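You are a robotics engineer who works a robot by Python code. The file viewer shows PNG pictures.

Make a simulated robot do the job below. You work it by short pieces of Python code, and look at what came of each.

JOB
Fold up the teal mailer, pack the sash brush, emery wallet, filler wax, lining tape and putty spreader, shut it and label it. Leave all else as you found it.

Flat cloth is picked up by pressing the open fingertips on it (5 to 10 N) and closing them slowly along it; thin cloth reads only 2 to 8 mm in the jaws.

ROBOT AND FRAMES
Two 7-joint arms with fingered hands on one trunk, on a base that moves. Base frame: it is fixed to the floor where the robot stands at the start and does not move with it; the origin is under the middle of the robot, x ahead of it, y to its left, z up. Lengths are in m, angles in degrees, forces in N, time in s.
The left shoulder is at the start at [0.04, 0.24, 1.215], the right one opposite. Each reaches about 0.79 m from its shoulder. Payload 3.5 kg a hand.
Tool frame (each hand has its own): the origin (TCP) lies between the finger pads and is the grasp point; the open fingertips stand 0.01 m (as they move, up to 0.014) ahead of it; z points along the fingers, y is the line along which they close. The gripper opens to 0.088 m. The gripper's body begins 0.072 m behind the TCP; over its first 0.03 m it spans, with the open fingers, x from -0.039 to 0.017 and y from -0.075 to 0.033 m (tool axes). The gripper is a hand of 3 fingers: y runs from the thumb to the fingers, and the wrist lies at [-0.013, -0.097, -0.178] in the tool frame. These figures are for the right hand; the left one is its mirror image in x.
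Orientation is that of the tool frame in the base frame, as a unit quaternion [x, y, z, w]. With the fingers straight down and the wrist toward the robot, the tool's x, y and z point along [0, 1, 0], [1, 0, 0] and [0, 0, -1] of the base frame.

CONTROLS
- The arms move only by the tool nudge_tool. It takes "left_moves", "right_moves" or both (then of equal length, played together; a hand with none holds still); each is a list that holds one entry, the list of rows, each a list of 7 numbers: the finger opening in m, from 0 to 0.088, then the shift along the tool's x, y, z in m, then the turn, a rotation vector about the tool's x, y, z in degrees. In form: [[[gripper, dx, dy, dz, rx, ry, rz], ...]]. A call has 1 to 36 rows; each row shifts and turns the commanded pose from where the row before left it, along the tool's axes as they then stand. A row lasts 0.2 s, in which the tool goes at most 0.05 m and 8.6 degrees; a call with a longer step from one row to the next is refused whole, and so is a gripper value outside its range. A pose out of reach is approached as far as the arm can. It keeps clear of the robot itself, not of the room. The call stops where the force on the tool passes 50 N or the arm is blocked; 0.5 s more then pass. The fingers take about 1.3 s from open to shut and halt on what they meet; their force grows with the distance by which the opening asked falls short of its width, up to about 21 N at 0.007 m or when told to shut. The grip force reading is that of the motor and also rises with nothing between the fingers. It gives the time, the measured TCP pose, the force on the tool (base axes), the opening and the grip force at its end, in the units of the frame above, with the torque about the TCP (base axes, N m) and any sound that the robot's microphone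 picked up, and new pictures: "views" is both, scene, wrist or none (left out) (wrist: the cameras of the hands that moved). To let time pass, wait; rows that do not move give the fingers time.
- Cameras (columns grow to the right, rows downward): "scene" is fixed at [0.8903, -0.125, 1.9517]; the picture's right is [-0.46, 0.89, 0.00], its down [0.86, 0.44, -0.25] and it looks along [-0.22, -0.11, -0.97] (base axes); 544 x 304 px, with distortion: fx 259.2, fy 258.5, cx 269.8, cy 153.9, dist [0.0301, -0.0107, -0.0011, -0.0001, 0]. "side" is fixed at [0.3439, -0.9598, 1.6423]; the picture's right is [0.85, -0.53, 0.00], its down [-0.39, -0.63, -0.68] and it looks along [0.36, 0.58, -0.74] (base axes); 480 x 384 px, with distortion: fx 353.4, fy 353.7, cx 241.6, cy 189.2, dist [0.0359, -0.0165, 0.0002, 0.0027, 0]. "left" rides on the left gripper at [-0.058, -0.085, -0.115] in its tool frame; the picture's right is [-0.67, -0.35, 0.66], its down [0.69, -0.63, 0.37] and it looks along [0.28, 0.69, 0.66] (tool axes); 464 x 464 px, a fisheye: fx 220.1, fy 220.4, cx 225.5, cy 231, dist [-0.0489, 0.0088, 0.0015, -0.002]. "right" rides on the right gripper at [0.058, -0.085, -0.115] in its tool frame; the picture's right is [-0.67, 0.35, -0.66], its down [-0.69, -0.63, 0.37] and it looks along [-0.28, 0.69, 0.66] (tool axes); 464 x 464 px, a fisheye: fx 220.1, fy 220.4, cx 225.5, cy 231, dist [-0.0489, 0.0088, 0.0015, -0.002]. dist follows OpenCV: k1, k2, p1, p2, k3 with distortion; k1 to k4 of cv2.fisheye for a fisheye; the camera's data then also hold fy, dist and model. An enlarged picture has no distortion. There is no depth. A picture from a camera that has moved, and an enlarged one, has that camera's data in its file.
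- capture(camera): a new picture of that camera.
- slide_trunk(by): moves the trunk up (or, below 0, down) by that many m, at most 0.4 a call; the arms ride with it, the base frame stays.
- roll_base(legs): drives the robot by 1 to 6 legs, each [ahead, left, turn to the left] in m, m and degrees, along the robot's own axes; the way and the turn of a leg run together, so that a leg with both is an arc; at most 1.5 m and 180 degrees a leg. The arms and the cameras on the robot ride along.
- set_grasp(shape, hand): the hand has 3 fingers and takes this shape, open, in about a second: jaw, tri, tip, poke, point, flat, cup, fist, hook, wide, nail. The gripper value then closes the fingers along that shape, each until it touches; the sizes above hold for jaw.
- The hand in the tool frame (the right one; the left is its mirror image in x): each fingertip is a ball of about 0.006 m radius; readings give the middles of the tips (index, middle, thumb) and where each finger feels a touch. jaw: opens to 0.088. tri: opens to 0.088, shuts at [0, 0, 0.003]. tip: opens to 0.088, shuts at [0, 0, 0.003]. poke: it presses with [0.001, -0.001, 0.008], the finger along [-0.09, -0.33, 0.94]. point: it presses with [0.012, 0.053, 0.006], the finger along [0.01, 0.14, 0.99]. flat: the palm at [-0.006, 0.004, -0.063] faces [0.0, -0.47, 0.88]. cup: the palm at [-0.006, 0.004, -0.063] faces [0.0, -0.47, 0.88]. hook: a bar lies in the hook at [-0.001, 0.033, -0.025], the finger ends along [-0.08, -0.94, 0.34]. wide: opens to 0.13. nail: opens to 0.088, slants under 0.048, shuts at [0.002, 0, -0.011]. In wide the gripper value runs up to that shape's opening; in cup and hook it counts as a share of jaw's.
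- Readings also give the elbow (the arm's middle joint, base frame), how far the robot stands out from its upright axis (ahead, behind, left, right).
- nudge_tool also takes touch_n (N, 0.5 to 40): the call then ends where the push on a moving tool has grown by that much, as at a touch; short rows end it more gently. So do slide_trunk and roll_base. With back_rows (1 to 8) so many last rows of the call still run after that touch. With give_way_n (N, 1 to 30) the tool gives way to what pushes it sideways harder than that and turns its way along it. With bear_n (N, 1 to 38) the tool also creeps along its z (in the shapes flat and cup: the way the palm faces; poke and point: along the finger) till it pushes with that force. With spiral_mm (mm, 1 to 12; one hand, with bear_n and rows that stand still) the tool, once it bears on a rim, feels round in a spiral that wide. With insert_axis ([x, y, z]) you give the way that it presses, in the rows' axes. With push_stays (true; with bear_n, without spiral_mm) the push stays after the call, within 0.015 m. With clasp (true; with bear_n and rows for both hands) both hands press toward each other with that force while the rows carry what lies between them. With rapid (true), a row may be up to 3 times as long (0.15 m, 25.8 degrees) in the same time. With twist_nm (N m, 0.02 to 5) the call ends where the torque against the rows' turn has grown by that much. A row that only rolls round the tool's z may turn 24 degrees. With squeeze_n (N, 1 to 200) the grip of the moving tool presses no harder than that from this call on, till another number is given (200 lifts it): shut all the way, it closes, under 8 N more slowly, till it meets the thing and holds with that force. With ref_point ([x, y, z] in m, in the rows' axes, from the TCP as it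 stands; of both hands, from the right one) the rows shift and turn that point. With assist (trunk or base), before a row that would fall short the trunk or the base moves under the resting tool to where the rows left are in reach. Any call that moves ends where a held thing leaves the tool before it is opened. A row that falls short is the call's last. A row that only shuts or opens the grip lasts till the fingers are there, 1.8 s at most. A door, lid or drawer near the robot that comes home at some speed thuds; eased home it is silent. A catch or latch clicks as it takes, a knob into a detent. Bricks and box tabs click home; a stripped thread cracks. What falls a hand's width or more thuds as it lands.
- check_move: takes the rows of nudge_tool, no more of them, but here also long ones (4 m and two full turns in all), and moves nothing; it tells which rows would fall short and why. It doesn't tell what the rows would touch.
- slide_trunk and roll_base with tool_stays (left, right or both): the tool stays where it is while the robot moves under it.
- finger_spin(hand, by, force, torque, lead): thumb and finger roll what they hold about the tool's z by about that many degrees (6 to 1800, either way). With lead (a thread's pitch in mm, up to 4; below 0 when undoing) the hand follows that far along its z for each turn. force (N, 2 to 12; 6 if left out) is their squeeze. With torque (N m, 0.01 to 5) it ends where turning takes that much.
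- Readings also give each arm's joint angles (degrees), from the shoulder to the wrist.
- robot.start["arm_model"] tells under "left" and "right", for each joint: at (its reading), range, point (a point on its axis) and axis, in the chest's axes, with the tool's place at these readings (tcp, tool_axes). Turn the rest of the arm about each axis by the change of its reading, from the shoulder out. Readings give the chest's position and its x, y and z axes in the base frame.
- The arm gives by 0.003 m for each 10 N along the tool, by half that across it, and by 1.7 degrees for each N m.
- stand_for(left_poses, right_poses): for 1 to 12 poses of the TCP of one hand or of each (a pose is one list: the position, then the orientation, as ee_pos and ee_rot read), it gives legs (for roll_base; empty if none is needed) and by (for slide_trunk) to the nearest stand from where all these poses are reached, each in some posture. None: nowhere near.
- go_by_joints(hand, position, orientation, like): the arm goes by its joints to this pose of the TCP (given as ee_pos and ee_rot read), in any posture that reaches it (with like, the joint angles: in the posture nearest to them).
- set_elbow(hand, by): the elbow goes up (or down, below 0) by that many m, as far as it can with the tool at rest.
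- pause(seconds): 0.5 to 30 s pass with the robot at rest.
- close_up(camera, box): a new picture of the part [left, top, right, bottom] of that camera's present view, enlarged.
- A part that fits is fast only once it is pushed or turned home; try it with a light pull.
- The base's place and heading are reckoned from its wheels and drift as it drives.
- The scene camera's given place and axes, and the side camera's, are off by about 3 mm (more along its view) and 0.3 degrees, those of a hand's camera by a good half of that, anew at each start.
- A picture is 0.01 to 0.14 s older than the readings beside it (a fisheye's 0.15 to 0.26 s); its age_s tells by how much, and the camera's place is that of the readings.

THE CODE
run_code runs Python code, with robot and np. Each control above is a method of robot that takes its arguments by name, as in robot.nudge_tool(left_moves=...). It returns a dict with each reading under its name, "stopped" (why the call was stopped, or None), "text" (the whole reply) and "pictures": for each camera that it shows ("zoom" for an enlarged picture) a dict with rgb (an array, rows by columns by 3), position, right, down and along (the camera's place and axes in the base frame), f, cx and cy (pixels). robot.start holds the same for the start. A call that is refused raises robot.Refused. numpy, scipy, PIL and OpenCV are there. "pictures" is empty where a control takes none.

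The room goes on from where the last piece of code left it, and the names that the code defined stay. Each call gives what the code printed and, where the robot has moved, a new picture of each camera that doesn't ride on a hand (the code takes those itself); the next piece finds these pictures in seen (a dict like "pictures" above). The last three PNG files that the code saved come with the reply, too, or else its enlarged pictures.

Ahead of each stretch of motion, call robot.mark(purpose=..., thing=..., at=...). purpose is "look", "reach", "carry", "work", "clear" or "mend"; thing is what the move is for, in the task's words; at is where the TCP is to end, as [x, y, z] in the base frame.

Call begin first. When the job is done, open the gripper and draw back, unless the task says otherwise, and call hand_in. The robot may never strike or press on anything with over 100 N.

Request:
begin()

```text
The code runs in /workdir/runs/start0.
time: 0.0
left_ee_pos: [0.4263, 0.1093, 0.9542]
left_ee_rot: [0.707, 0.707, 0.0, -0.001]
left_wrist_force: [-0.4, 0.6, 0.2]
left_wrist_torque: [-0.02, -0.02, -0.02]
left_finger_gap: 0.0879
left_grasp_force: 0.1
left_shape: jaw
left_fingertips: [[-0.0053, 0.0493, 0.0018], [0.0086, 0.0501, 0.0031], [-0.0002, -0.0503, 0.0004]]
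left_joint angles: [23.4, 6.3, -21.3, 125.1, 46.6, -136.0, 78.0]
left_elbow: [0.1645, 0.2523, 0.9386]
right_ee_pos: [0.2553, -0.5175, 1.011]
right_ee_rot: [0.707, 0.707, 0.001, 0.0]
right_wrist_force: [-0.6, 0.4, 0.3]
right_wrist_torque: [0.0, 0.0, -0.03]
right_finger_gap: 0.0876
right_grasp_force: 0.1
right_shape: jaw
right_fingertips: [[0.0057, 0.0502, 0.0015], [-0.0088, 0.0501, 0.0019], [-0.0005, -0.0501, 0.0009]]
right_joint angles: [-22.5, 43.8, 53.9, 125.7, 104.7, -108.3, 26.5]
right_elbow: [-0.0733, -0.4599, 1.0344]
trunk travel left (down, up): [-0.292, 0.163]
robot x, y, heading: [0.0022, 0.0001, 0.1]
stands out: [0.49, 0.23, 0.318, 0.587]
chest position: [-0.0071, -0.0024, 1.2164]
chest axes: [[0.9974, 0.0001, -0.0727], [0.0, 1.0, 0.0014], [0.0727, -0.0014, 0.9974]]
at 0 s; pictures: scene, side
```

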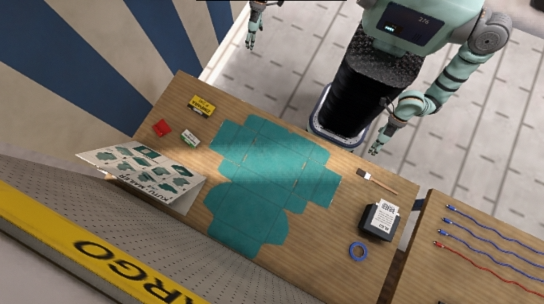

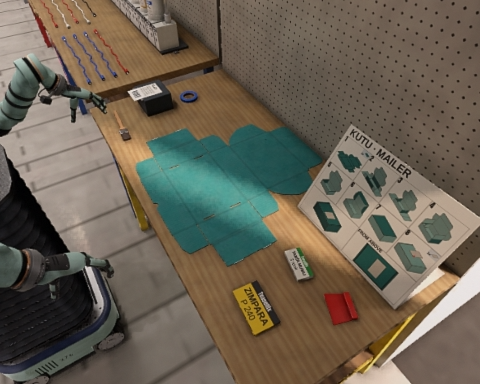

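```python
import json
print(robot.start.keys())
print(robot.start['arm_model'])
r=robot.close_up(camera='side',box=[290,115,480,315])
z=r['pictures']['zoom']; print({k:v for k,v in z.items() if k!='rgb'}, z['rgb'].shape)
r=robot.close_up(camera='side',box=[120,110,330,280])
r=robot.close_up(camera='scene',box=[190,100,355,270])
```

```text
dict_keys(['stopped', 'text', 'time', 'left_ee_pos', 'left_ee_rot', 'left_wrist_force', 'left_wrist_torque', 'left_finger_gap', 'left_grasp_force', 'left_shape', 'left_fingertips', 'left_joint angles', 'left_elbow', 'right_ee_pos', 'right_ee_rot', 'right_wrist_force', 'right_wrist_torque', 'right_finger_gap', 'right_grasp_force', 'right_shape', 'right_fingertips', 'right_joint angles', 'right_elbow', 'trunk travel left (down, up)', 'robot x, y, heading', 'stands out', 'chest position', 'chest axes', 'pictures', 'arm_model'])
{'left': {'at': [23.38, 6.29, -21.32, 125.1, 46.62, -135.98, 77.97], 'range': [[-66.0, 170.0], [-23.0, 147.0], [-147.0, 147.0], [2.0, 144.0], [-164.0, 164.0], [-164.0, 164.0], [-172.0, 172.0]], 'point': [[0.0388, 0.1747, 0.0009], [0.0467, 0.2416, 0.0024], [0.082, 0.2492, -0.0804], [0.1882, 0.2535, -0.2647], [0.2526, 0.2082, -0.2099], [0.3405, 0.1242, -0.0582], [0.3767, 0.1241, -0.0996]], 'axis': [[0.0002, -0.9557, -0.2942], [0.9175, -0.1169, 0.3802], [-0.3906, -0.0844, 0.9167], [-0.4034, -0.8794, -0.2529], [-0.4524, 0.4319, -0.7803], [-0.9668, -0.1808, -0.1806], [-0.6582, 0.0014, 0.7528]], 'slides': [False, False, False, False, False, False, False], 'tcp': [0.4501, 0.1112, -0.2285], 'tool_axes': [[0.0001, 1.0, -0.0018], [0.9974, 0.0001, 0.0726], [0.0726, -0.0018, -0.9974]]}, 'right': {'at': [-22.55, 43.77, 53.88, 125.72, 104.71, -108.35, 26.48], 'range': [[-66.0, 170.0], [-23.0, 147.0], [-147.0, 147.0], [2.0, 144.0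], [-164.0, 164.0], [-164.0, 164.0], [-172.0, 172.0]], 'point': [[0.0388, -0.1713, 0.0014], [0.0311, -0.2383, 0.0029], [0.0002, -0.299, -0.0564], [-0.0523, -0.4598, -0.1855], [0.0202, -0.4996, -0.1369], [0.1668, -0.5271, -0.0122], [0.203, -0.5272, -0.0536]], 'axis': [[-0.0004, -0.9549, 0.2968], [-0.9239, 0.1139, 0.3653], [-0.3424, -0.6724, -0.6562], [-0.6455, -0.3391, 0.6843], [0.7542, -0.1415, 0.6413], [0.6202, -0.7751, -0.1205], [0.6584, -0.0015, -0.7526]], 'slides': [False, False, False, False, False, False, False], 'tcp': [0.2764, -0.5147, -0.1825], 'tool_axes': [[-0.0004, 1.0, -0.0023], [0.9973, 0.0006, 0.0729], [0.0729, -0.0022, -0.9973]]}}
{'position': array([ 0.3439, -0.9598,  1.6423]), 'right': array([ 0.8502, -0.5264,  0.    ]), 'down': array([-0.3873, -0.6255, -0.6773]), 'along': array([ 0.3565,  0.5758, -0.7357]), 'f': 682.2, 'cx': 11.3, 'cy': 142.7, 'age_s': 0.064} (384, 480, 3)
at 0 s; pictures: 002_zoom.png, 003_zoom.png, 004_zoom.png
```

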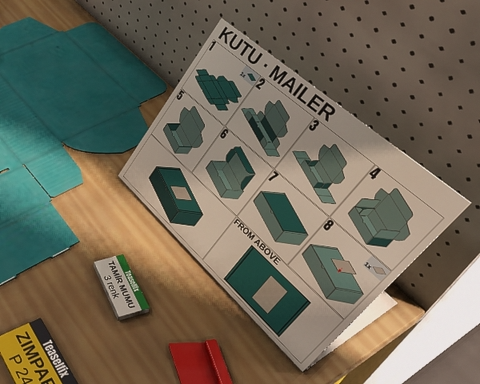

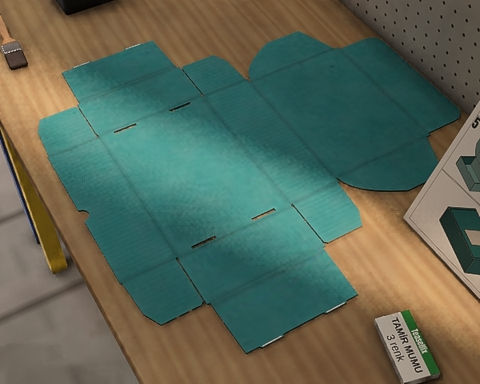

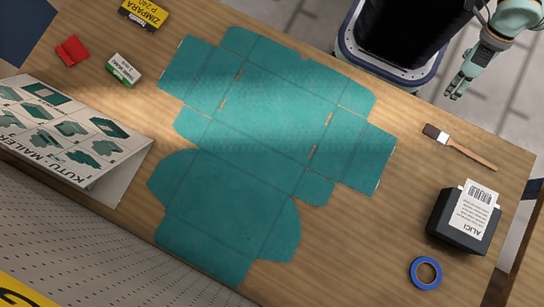

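```python
from PIL import Image
import cv2
def zoom(cam,box):
    return robot.close_up(camera=cam,box=list(box))['pictures']['zoom']
def save(name,rgb,s=1):
    im=Image.fromarray(np.asarray(rgb).astype(np.uint8))
    if s!=1: im=im.resize((int(im.width*s),int(im.height*s)),Image.LANCZOS)
    im.save(name)
a=zoom('side',[325,135,405,199]); save('a.png',a['rgb'],2)
a=zoom('side',[385,170,465,234]); save('b.png',a['rgb'],2)
a=zoom('side',[305,185,385,249]); save('c.png',a['rgb'],2)
```

```text
at 0 s; pictures: a.png, b.png, c.png
```

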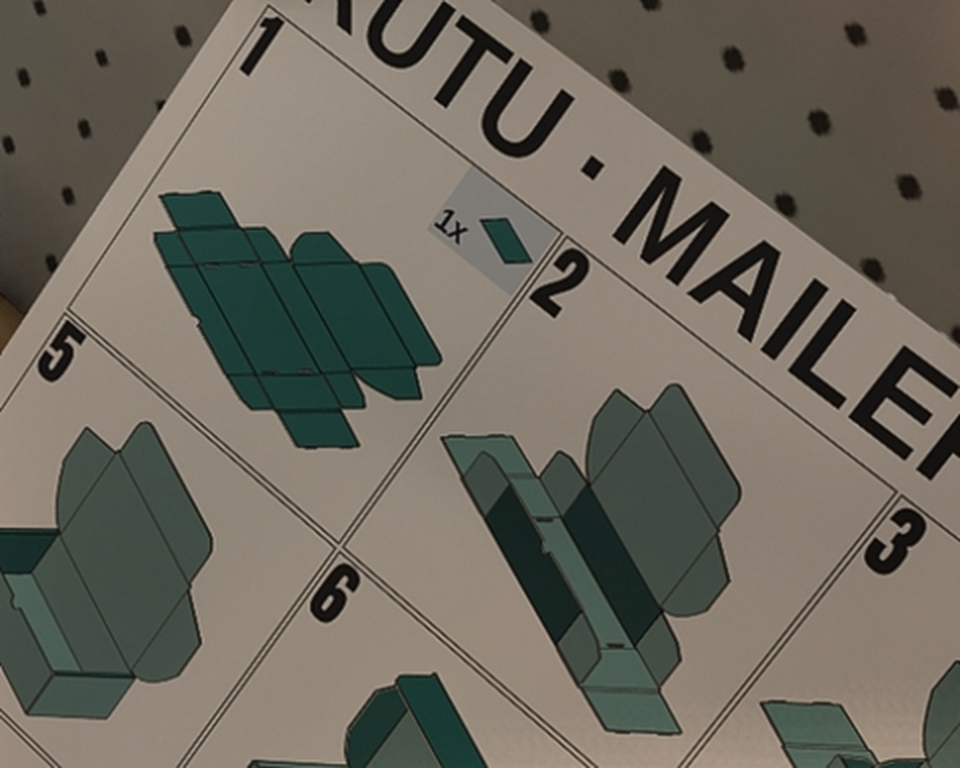

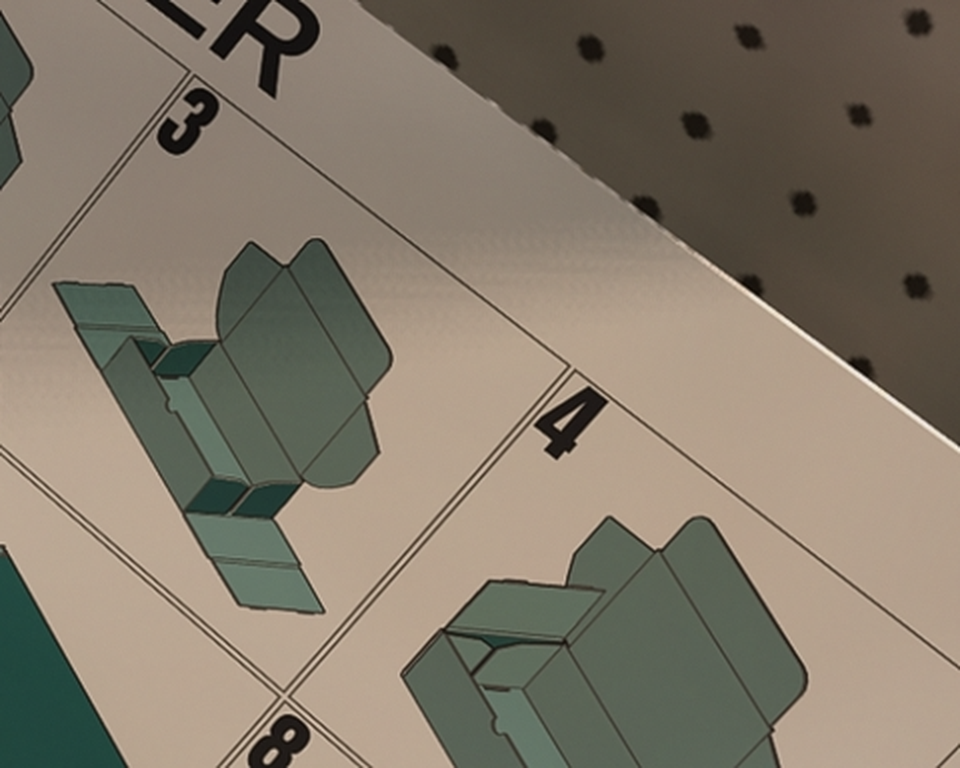

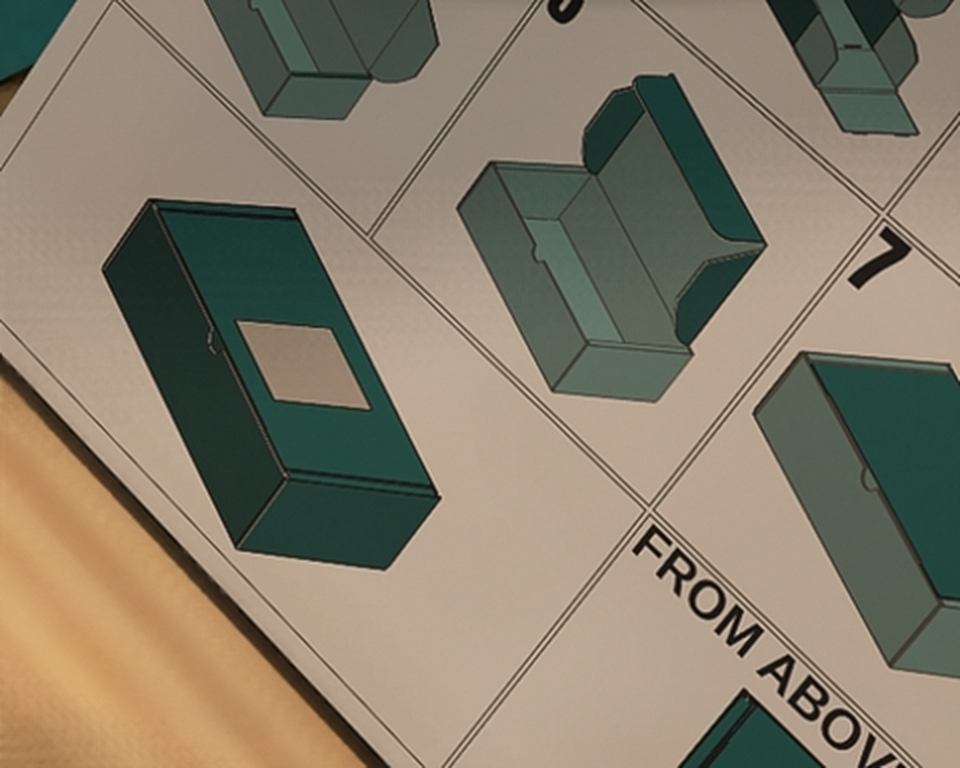

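```python
a=zoom('side',[345,225,435,297]); save('a.png',a['rgb'],2)
a=zoom('side',[385,200,465,264]); save('b.png',a['rgb'],2)
a=zoom('side',[105,70,205,150]); save('c.png',a['rgb'],2)
```

```text
at 0 s; pictures: a.png, b.png, c.png
```

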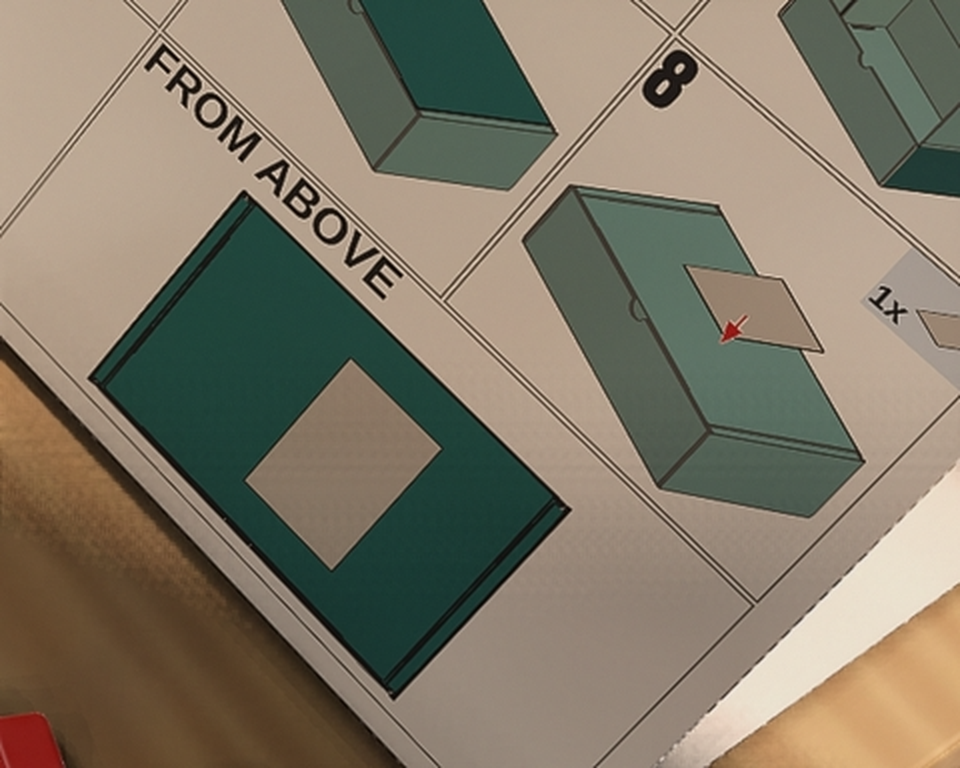

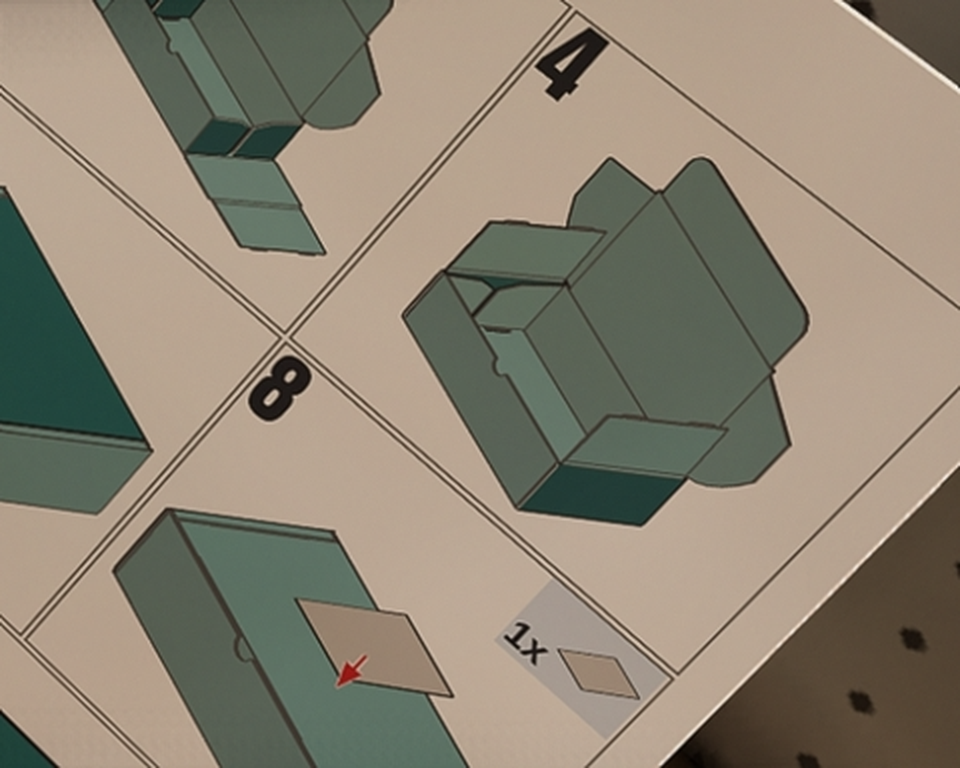

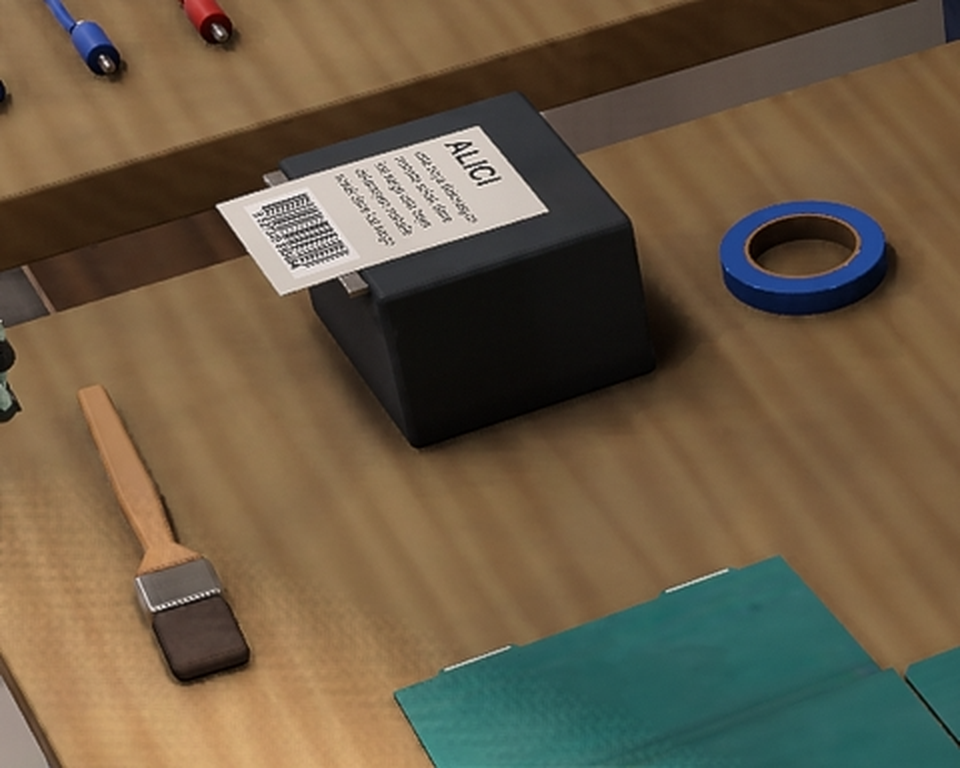

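```python
def proj(p,P):
    P=np.asarray(P,float); d=P-np.asarray(p['position'])
    x=d@np.asarray(p['right']); y=d@np.asarray(p['down']); zz=d@np.asarray(p['along'])
    a=x/zz; b=y/zz
    f=p['f']; fy=p.get('fy',f)
    if p.get('dist') is not None:
        k=p['dist']
        if p.get('model','')=='fisheye' or len(k)==4:
            r=np.hypot(x,y); th=np.arctan2(r,zz)
            td=th*(1+k[0]*th**2+k[1]*th**4+k[2]*th**6+k[3]*th**8)
            a=td*x/np.maximum(r,1e-9); b=td*y/np.maximum(r,1e-9)
        else:
            r2=a*a+b*b; g=1+k[0]*r2+k[1]*r2**2+k[4]*r2**3
            a,b=a*g+2*k[2]*a*b+k[3]*(r2+2*a*a), b*g+k[2]*(r2+2*b*b)+2*k[3]*a*b
    return np.stack([f*a+p['cx'],fy*b+p['cy']],-1)
def ray(p,u,v):
    f=p['f']; fy=p.get('fy',f)
    a=(u-p['cx'])/f; b=(v-p['cy'])/fy
    if p.get('dist') is not None:
        k=p['dist']
        if len(k)==4:
            td=np.hypot(a,b); th=td
            for i in range(20): th=td/(1+k[0]*th**2+k[1]*th**4+k[2]*th**6+k[3]*th**8)
            d=np.array([np.sin(th)*a/max(td,1e-9),np.sin(th)*b/max(td,1e-9),np.cos(th)])
        else:
            q=cv2.undistortPoints(np.array([[[a,b]]],float),np.eye(3),np.array(k))[0,0]; d=np.array([q[0],q[1],1])
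    else: d=np.array([a,b,1])
    w=d[0]*np.asarray(p['right'])+d[1]*np.asarray(p['down'])+d[2]*np.asarray(p['along'])
    return np.asarray(p['position'],float), w/np.linalg.norm(w)
def onz(p,u,v,z):
    o,w=ray(p,u,v); return o+w*(z-o[2])/w[2]
def tri(*obs):
    A=np.zeros((3,3)); b=np.zeros(3); rs=[]
    for p,u,v in obs:
        o,w=ray(p,u,v); M=np.eye(3)-np.outer(w,w); A+=M; b+=M@o; rs.append((o,M))
    X=np.linalg.solve(A,b); return X,[round(float(np.linalg.norm(M@(X-o))),4) for o,M in rs]
def rect(p,x0,x1,y0,y1,z,res=0.0005):
    # top view: up = +x, left = +y
    xs=np.arange(x1,x0,-res); ys=np.arange(y1,y0,-res)
    X,Y=np.meshgrid(xs,ys,indexing='ij'); P=np.stack([X,Y,np.full_like(X,z)],-1)
    uv=proj(p,P).astype(np.float32)
    return cv2.remap(np.ascontiguousarray(p['rgb']),uv[...,0],uv[...,1],cv2.INTER_CUBIC)
print({k:v for k,v in robot.start['pictures']['side'].items() if k!='rgb'})
S1=zoom('side',[120,110,330,280]); C1=zoom('scene',[190,100,355,270])
print({k:v for k,v in C1.items() if k!='rgb'}, C1['rgb'].shape)
for (a,b) in [((246,353),(188,35)),((358,294),(158,89)),((62,71),(397,139)),((153,40),(373,197))]:
    print(tri((S1,*a),(C1,*b)))
```

```text
{'position': array([ 0.3439, -0.9598,  1.6423]), 'right': array([ 0.8502, -0.5264,  0.    ]), 'down': array([-0.3873, -0.6255, -0.6773]), 'along': array([ 0.3565,  0.5758, -0.7357]), 'f': 353.4, 'cx': 241.6, 'cy': 189.2, 'fy': 353.7, 'dist': array([ 0.0359, -0.0165,  0.0002,  0.0027,  0.    ]), 'model': 'radial', 'age_s': 0.064}
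{'position': array([ 0.8903, -0.125 ,  1.9517]), 'right': array([-0.4588,  0.8885,  0.    ]), 'down': array([ 0.8603,  0.4442, -0.25  ]), 'along': array([-0.2221, -0.1147, -0.9682]), 'f': 468.7, 'cx': 267.0, 'cy': 97.5, 'age_s': 0.062} (307, 544, 3)
(array([ 0.57103279, -0.52243712,  0.80307366]), [0.0005, 0.0005])
(array([ 0.73433129, -0.52018711,  0.79753536]), [0.0012, 0.0012])
(array([0.57552382, 0.07206051, 0.81257199]), [0.0006, 0.0006])
(array([0.73335372, 0.0749711 , 0.809591  ]), [0.0037, 0.0037])
at 0 s; pictures: 011_zoom.png, 012_zoom.png
```

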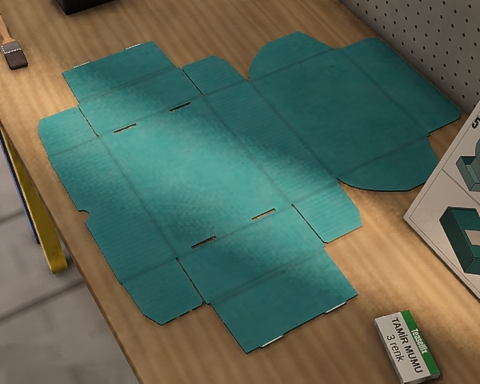

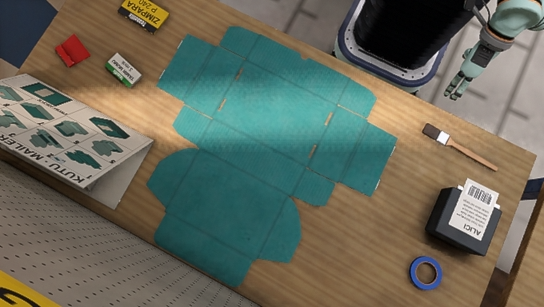

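```python
base={c:robot.start['pictures'][c] for c in ('scene','side')}
def zoomto(cam,P,pad=4,cur=None):
    p=cur if cur is not None else base[cam]
    uv=proj(p,np.array(P).reshape(-1,3)); H,W=p['rgb'].shape[:2]
    l,t=uv.min(0)-pad; r_,b=uv.max(0)+pad
    box=[int(max(0,l)),int(max(0,t)),int(min(W,r_+1)),int(min(H,b+1))]
    return zoom(cam,box)
def topview(cam,x0,x1,y0,y1,z,res=0.0005,tile=0.2,grid=True):
    nx=int(np.ceil((x1-x0)/tile-1e-6)); ny=int(np.ceil((y1-y0)/tile-1e-6))
    xs=np.arange(x1,x0,-res); ys=np.arange(y1,y0,-res)
    out=np.zeros((len(xs),len(ys),3),np.uint8)
    for ii in np.array_split(np.arange(len(xs)),nx):
        for jj in np.array_split(np.arange(len(ys)),ny):
            X,Y=np.meshgrid(xs[ii],ys[jj],indexing='ij'); P=np.stack([X,Y,np.full_like(X,z)],-1)
            p=zoomto(cam,[P[0,0],P[0,-1],P[-1,0],P[-1,-1]])
            uv=proj(p,P).astype(np.float32)
            out[ii[0]:ii[-1]+1,jj[0]:jj[-1]+1]=cv2.remap(np.ascontiguousarray(p['rgb']),uv[...,0],uv[...,1],cv2.INTER_CUBIC)
    if grid: out=addgrid(out,x0,x1,y0,y1,res)
    return out
def addgrid(out,x0,x1,y0,y1,res,step=0.05):
    out=out.copy()
    for x in np.arange(np.ceil(x0/step)*step,x1,step):
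        i=int(round((x1-x)/res)); cv2.line(out,(0,i),(12,i),(255,255,0),1); cv2.putText(out,'%.2f'%x,(14,i+4),0,0.4,(255,255,0),1)
        for y in np.arange(np.ceil(y0/step)*step,y1,step):
            j=int(round((y1-y)/res)); cv2.drawMarker(out,(j,i),(255,255,0),cv2.MARKER_CROSS,5,1)
    for y in np.arange(np.ceil(y0/step)*step,y1,step):
        j=int(round((y1-y)/res)); cv2.putText(out,'%.2f'%y,(j-16,12),0,0.4,(255,255,0),1)
    return out
A=topview('side',0.45,1.1,-0.56,0.12,0.805,res=0.0006); save('a.png',A)
B=topview('scene',0.45,1.1,-0.56,0.12,0.805,res=0.0006); save('b.png',B)
```

```text
at 0 s; pictures: a.png, b.png
```

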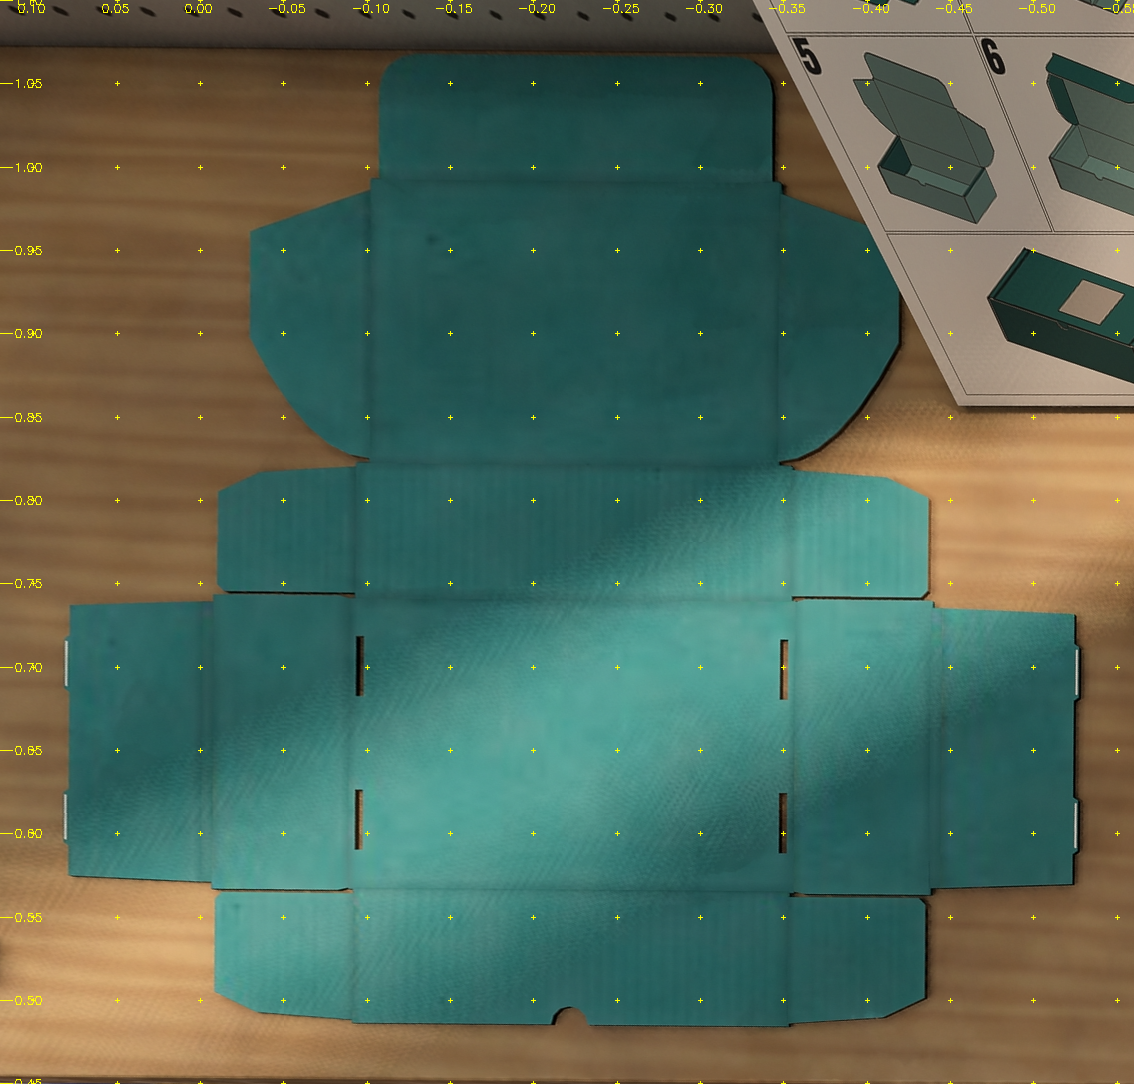

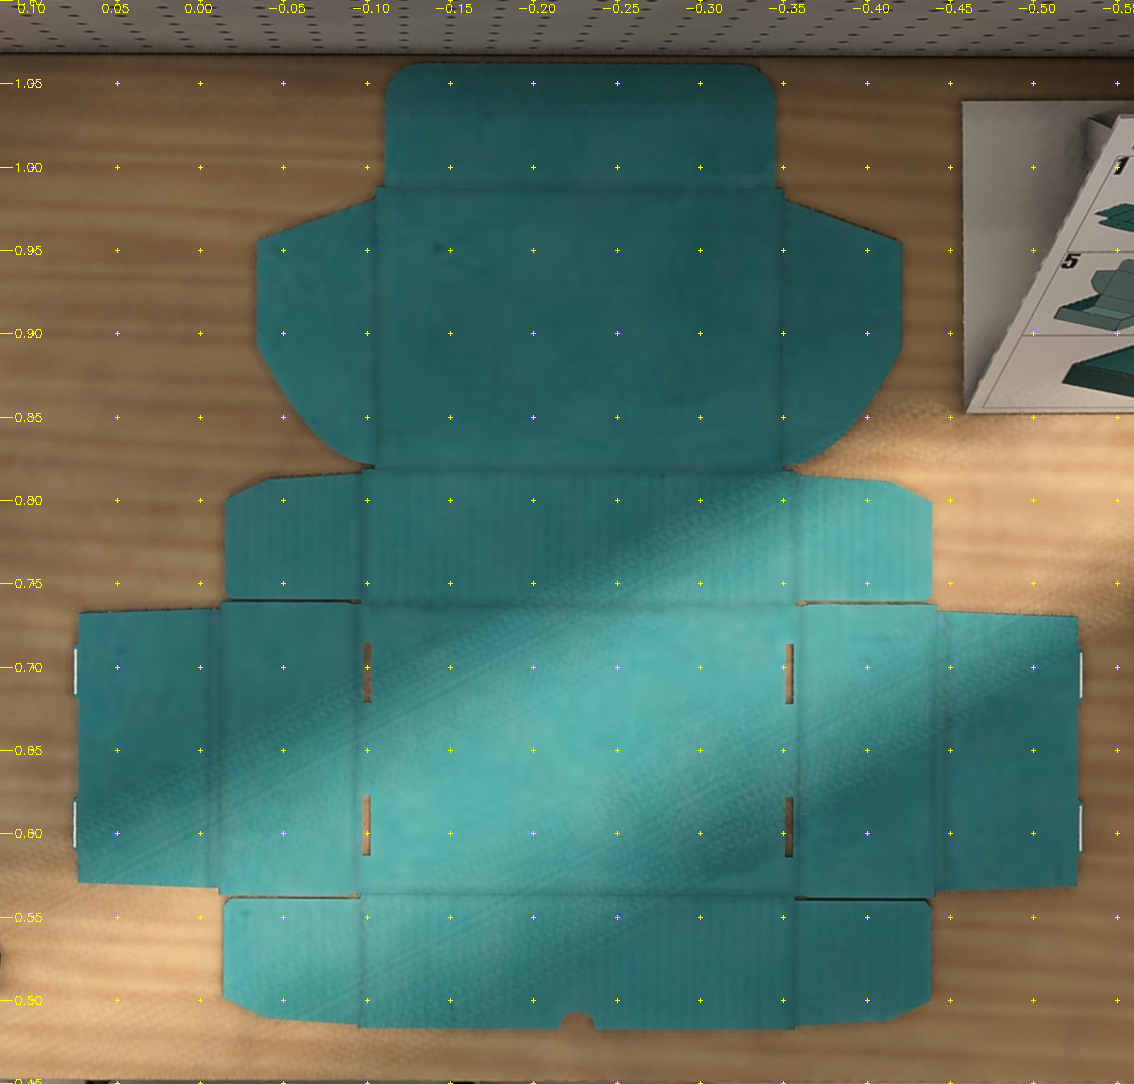

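```python
A=topview('side',0.42,1.0,-0.9,-0.5,0.805,res=0.0006); B=topview('scene',0.42,1.0,-0.9,-0.5,0.805,res=0.0006); save('a.png',np.hstack([A,B]))
A=topview('side',0.42,1.0,0.05,0.45,0.805,res=0.0006); B=topview('scene',0.42,1.0,0.05,0.45,0.805,res=0.0006); save('b.png',np.hstack([A,B]))
a=zoom('side',[220,235,370,345]); save('c.png',a['rgb'],2)
```

```text
at 0 s; pictures: a.png, b.png, c.png
```

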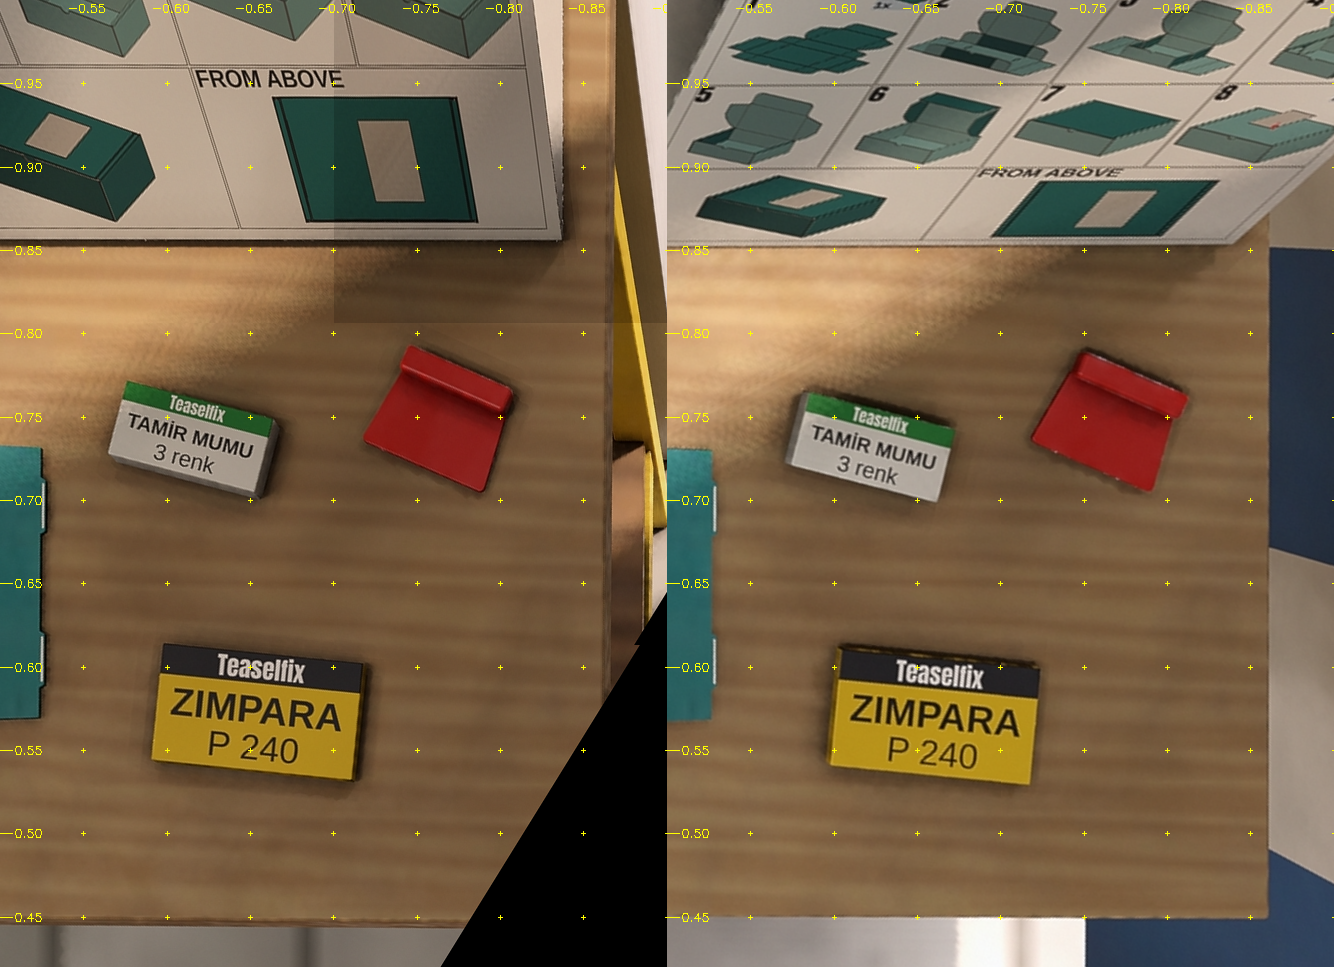

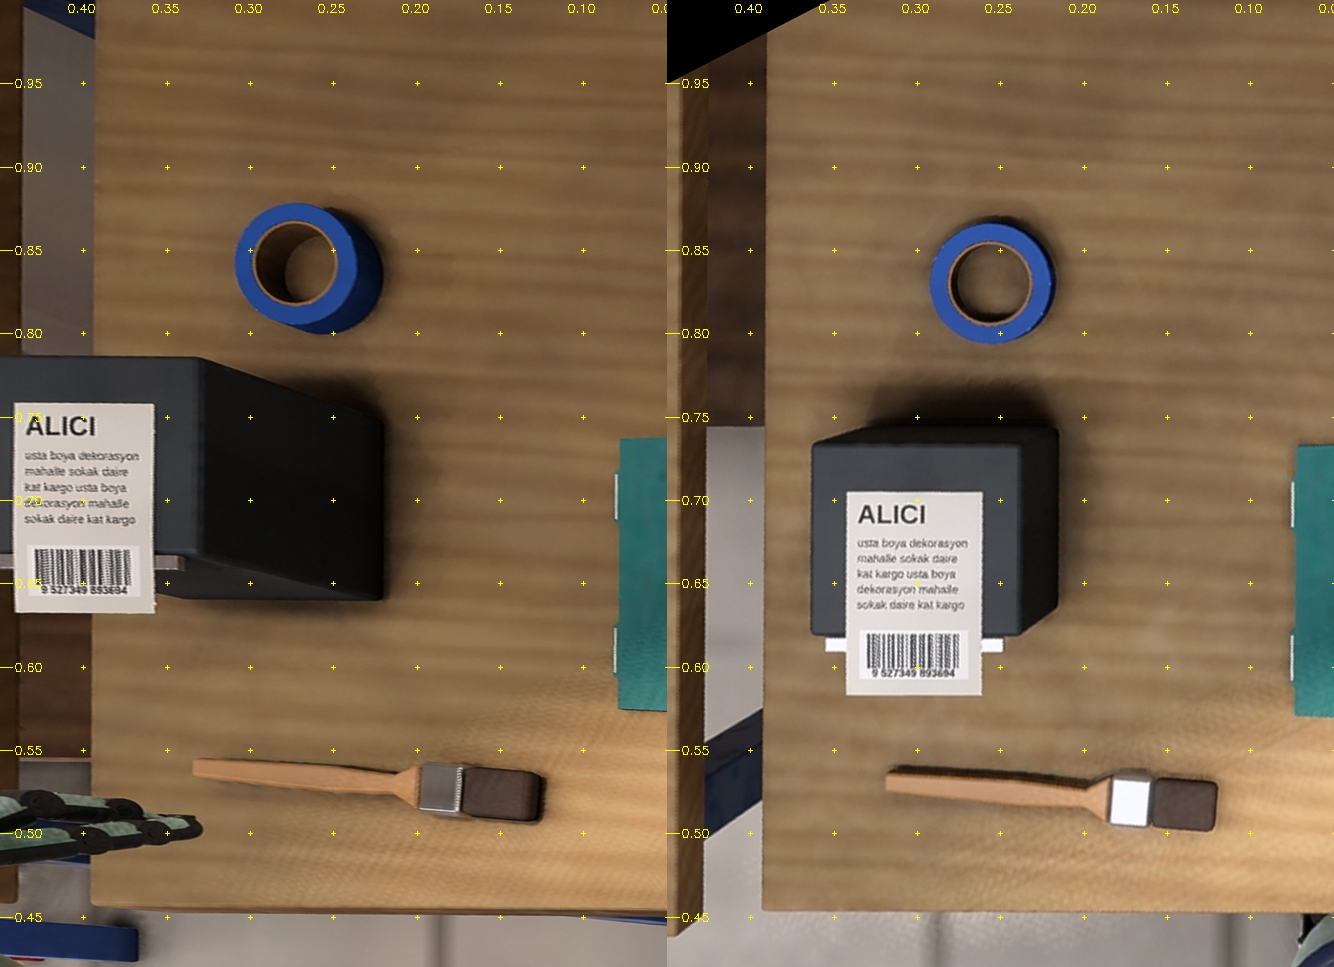

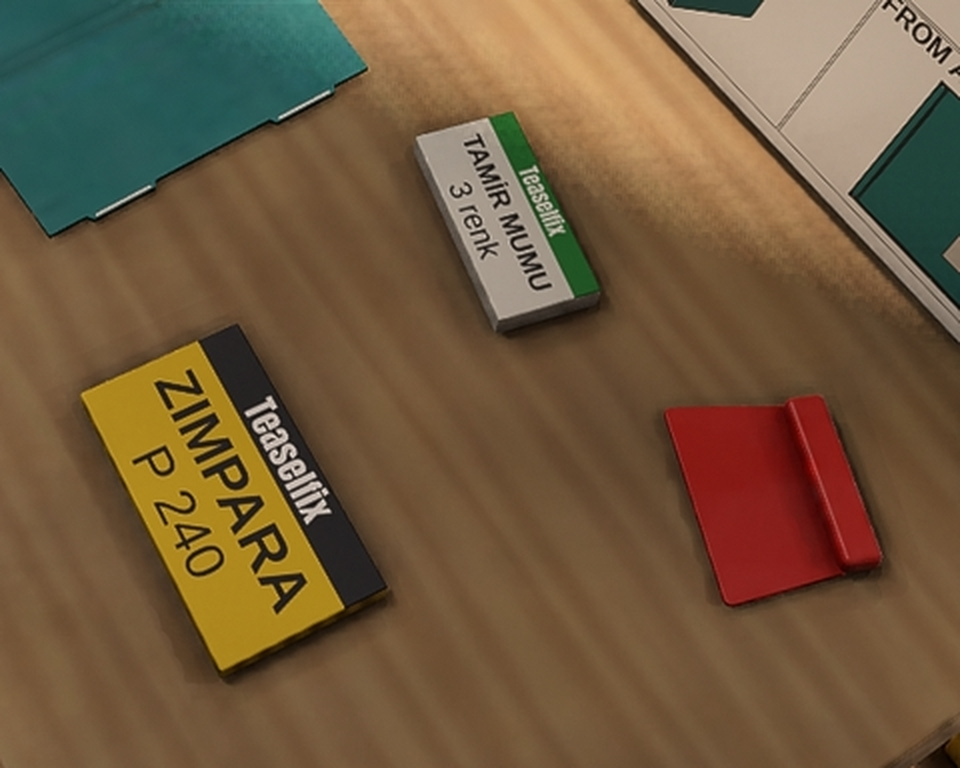

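```python
L=robot.capture(camera='left')['pictures']['left']; R=robot.capture(camera='right')['pictures']['right']
save('a.png',np.hstack([L['rgb'],R['rgb']]),1.5)
a=zoom('side',[205,220,285,284]); save('b.png',a['rgb'],2)
a=zoom('side',[150,195,230,259]); save('c.png',a['rgb'],2)
```

```text
at 0 s; pictures: a.png, b.png, c.png
```

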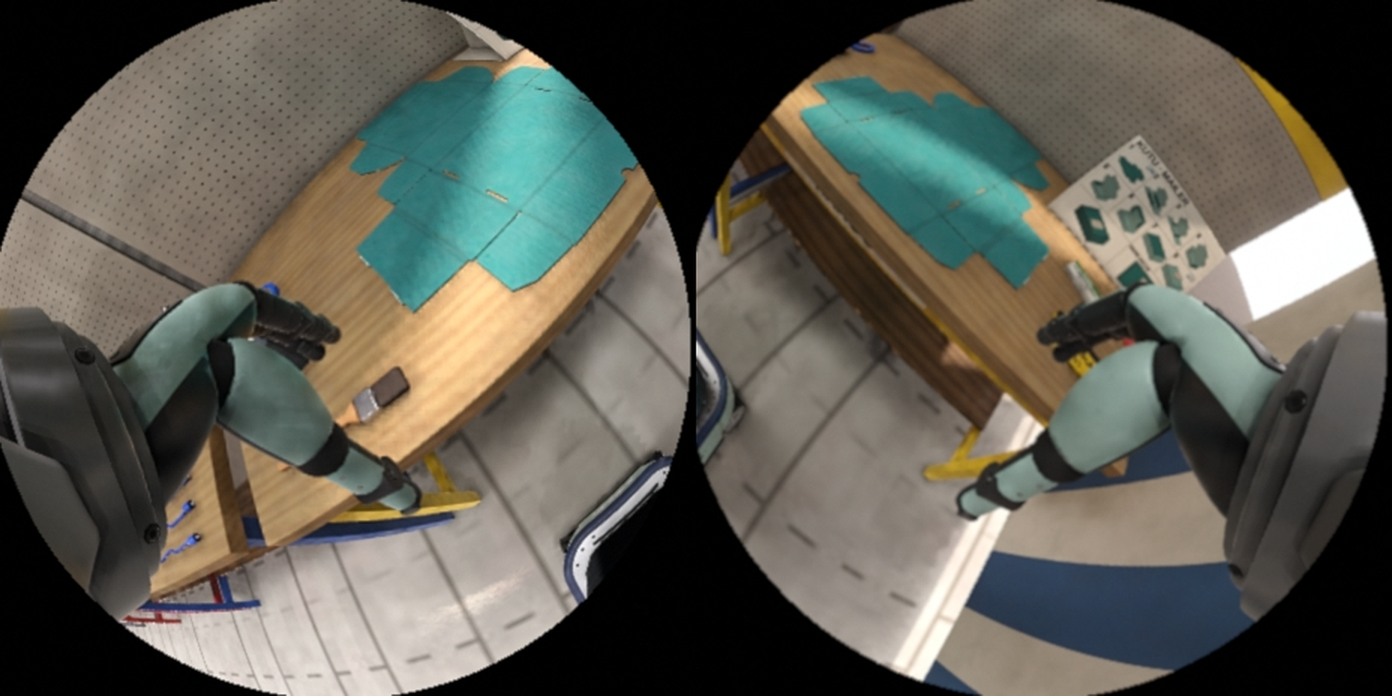

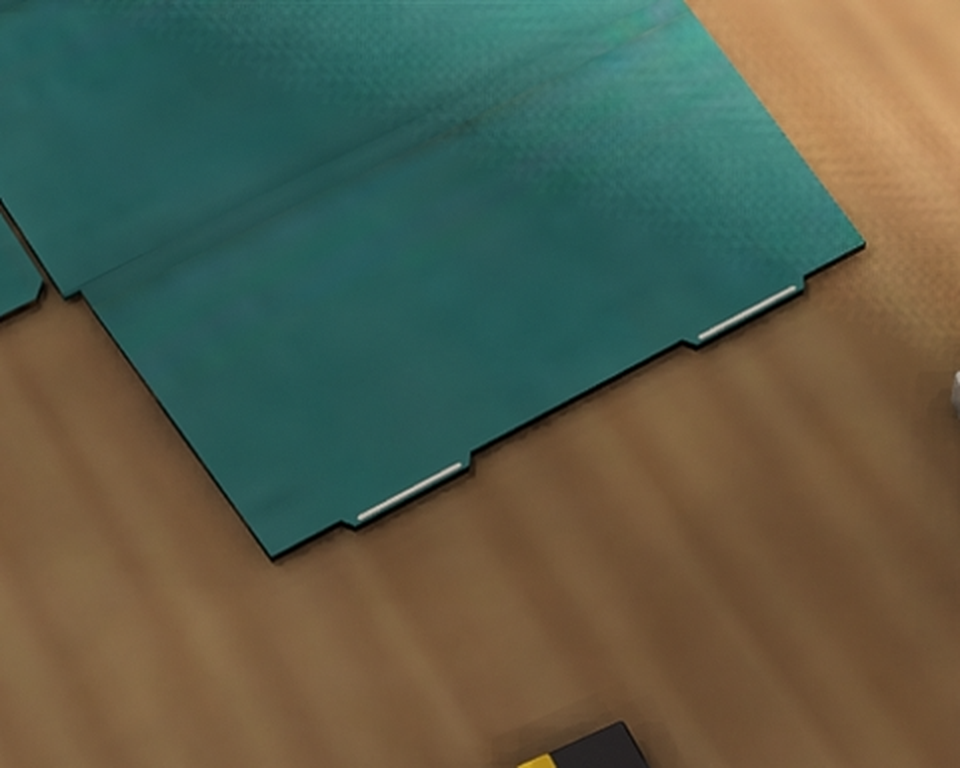

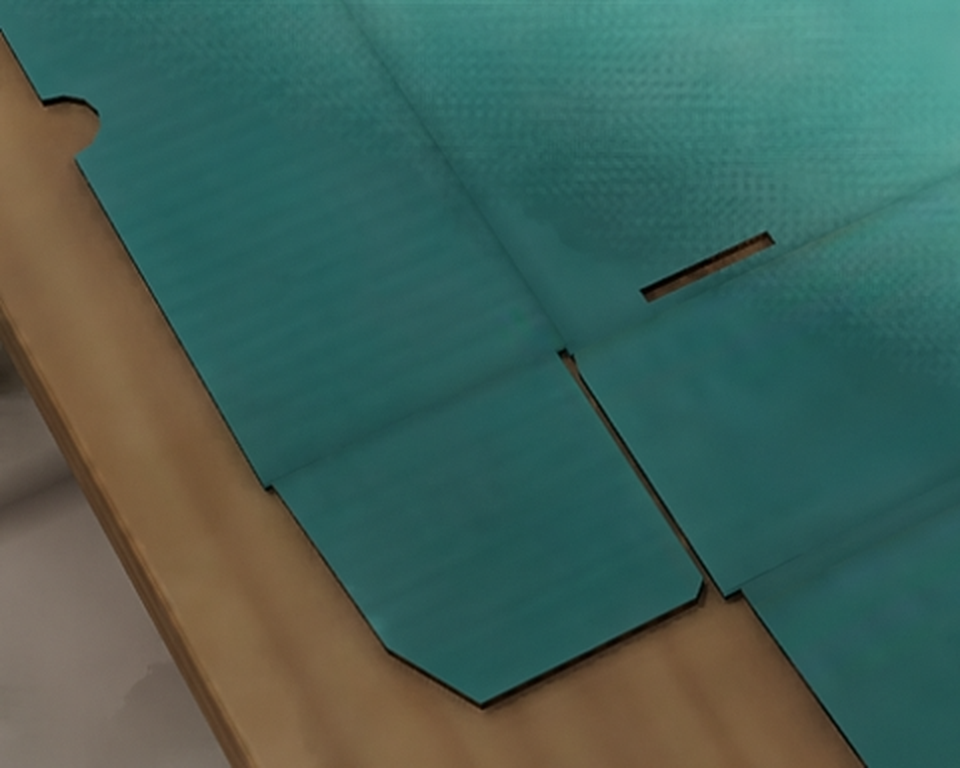

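```python
a=zoom('side',[0,150,260,384]); save('a.png',a['rgb'],2)
a=zoom('side',[35,75,115,139]); b=zoom('side',[40,235,120,299]); save('b.png',np.hstack([a['rgb'],b['rgb']]),1.5)
a=zoom('scene',[280,0,520,170]); save('c.png',a['rgb'],2)
```

```text
at 0 s; pictures: a.png, b.png, c.png
```

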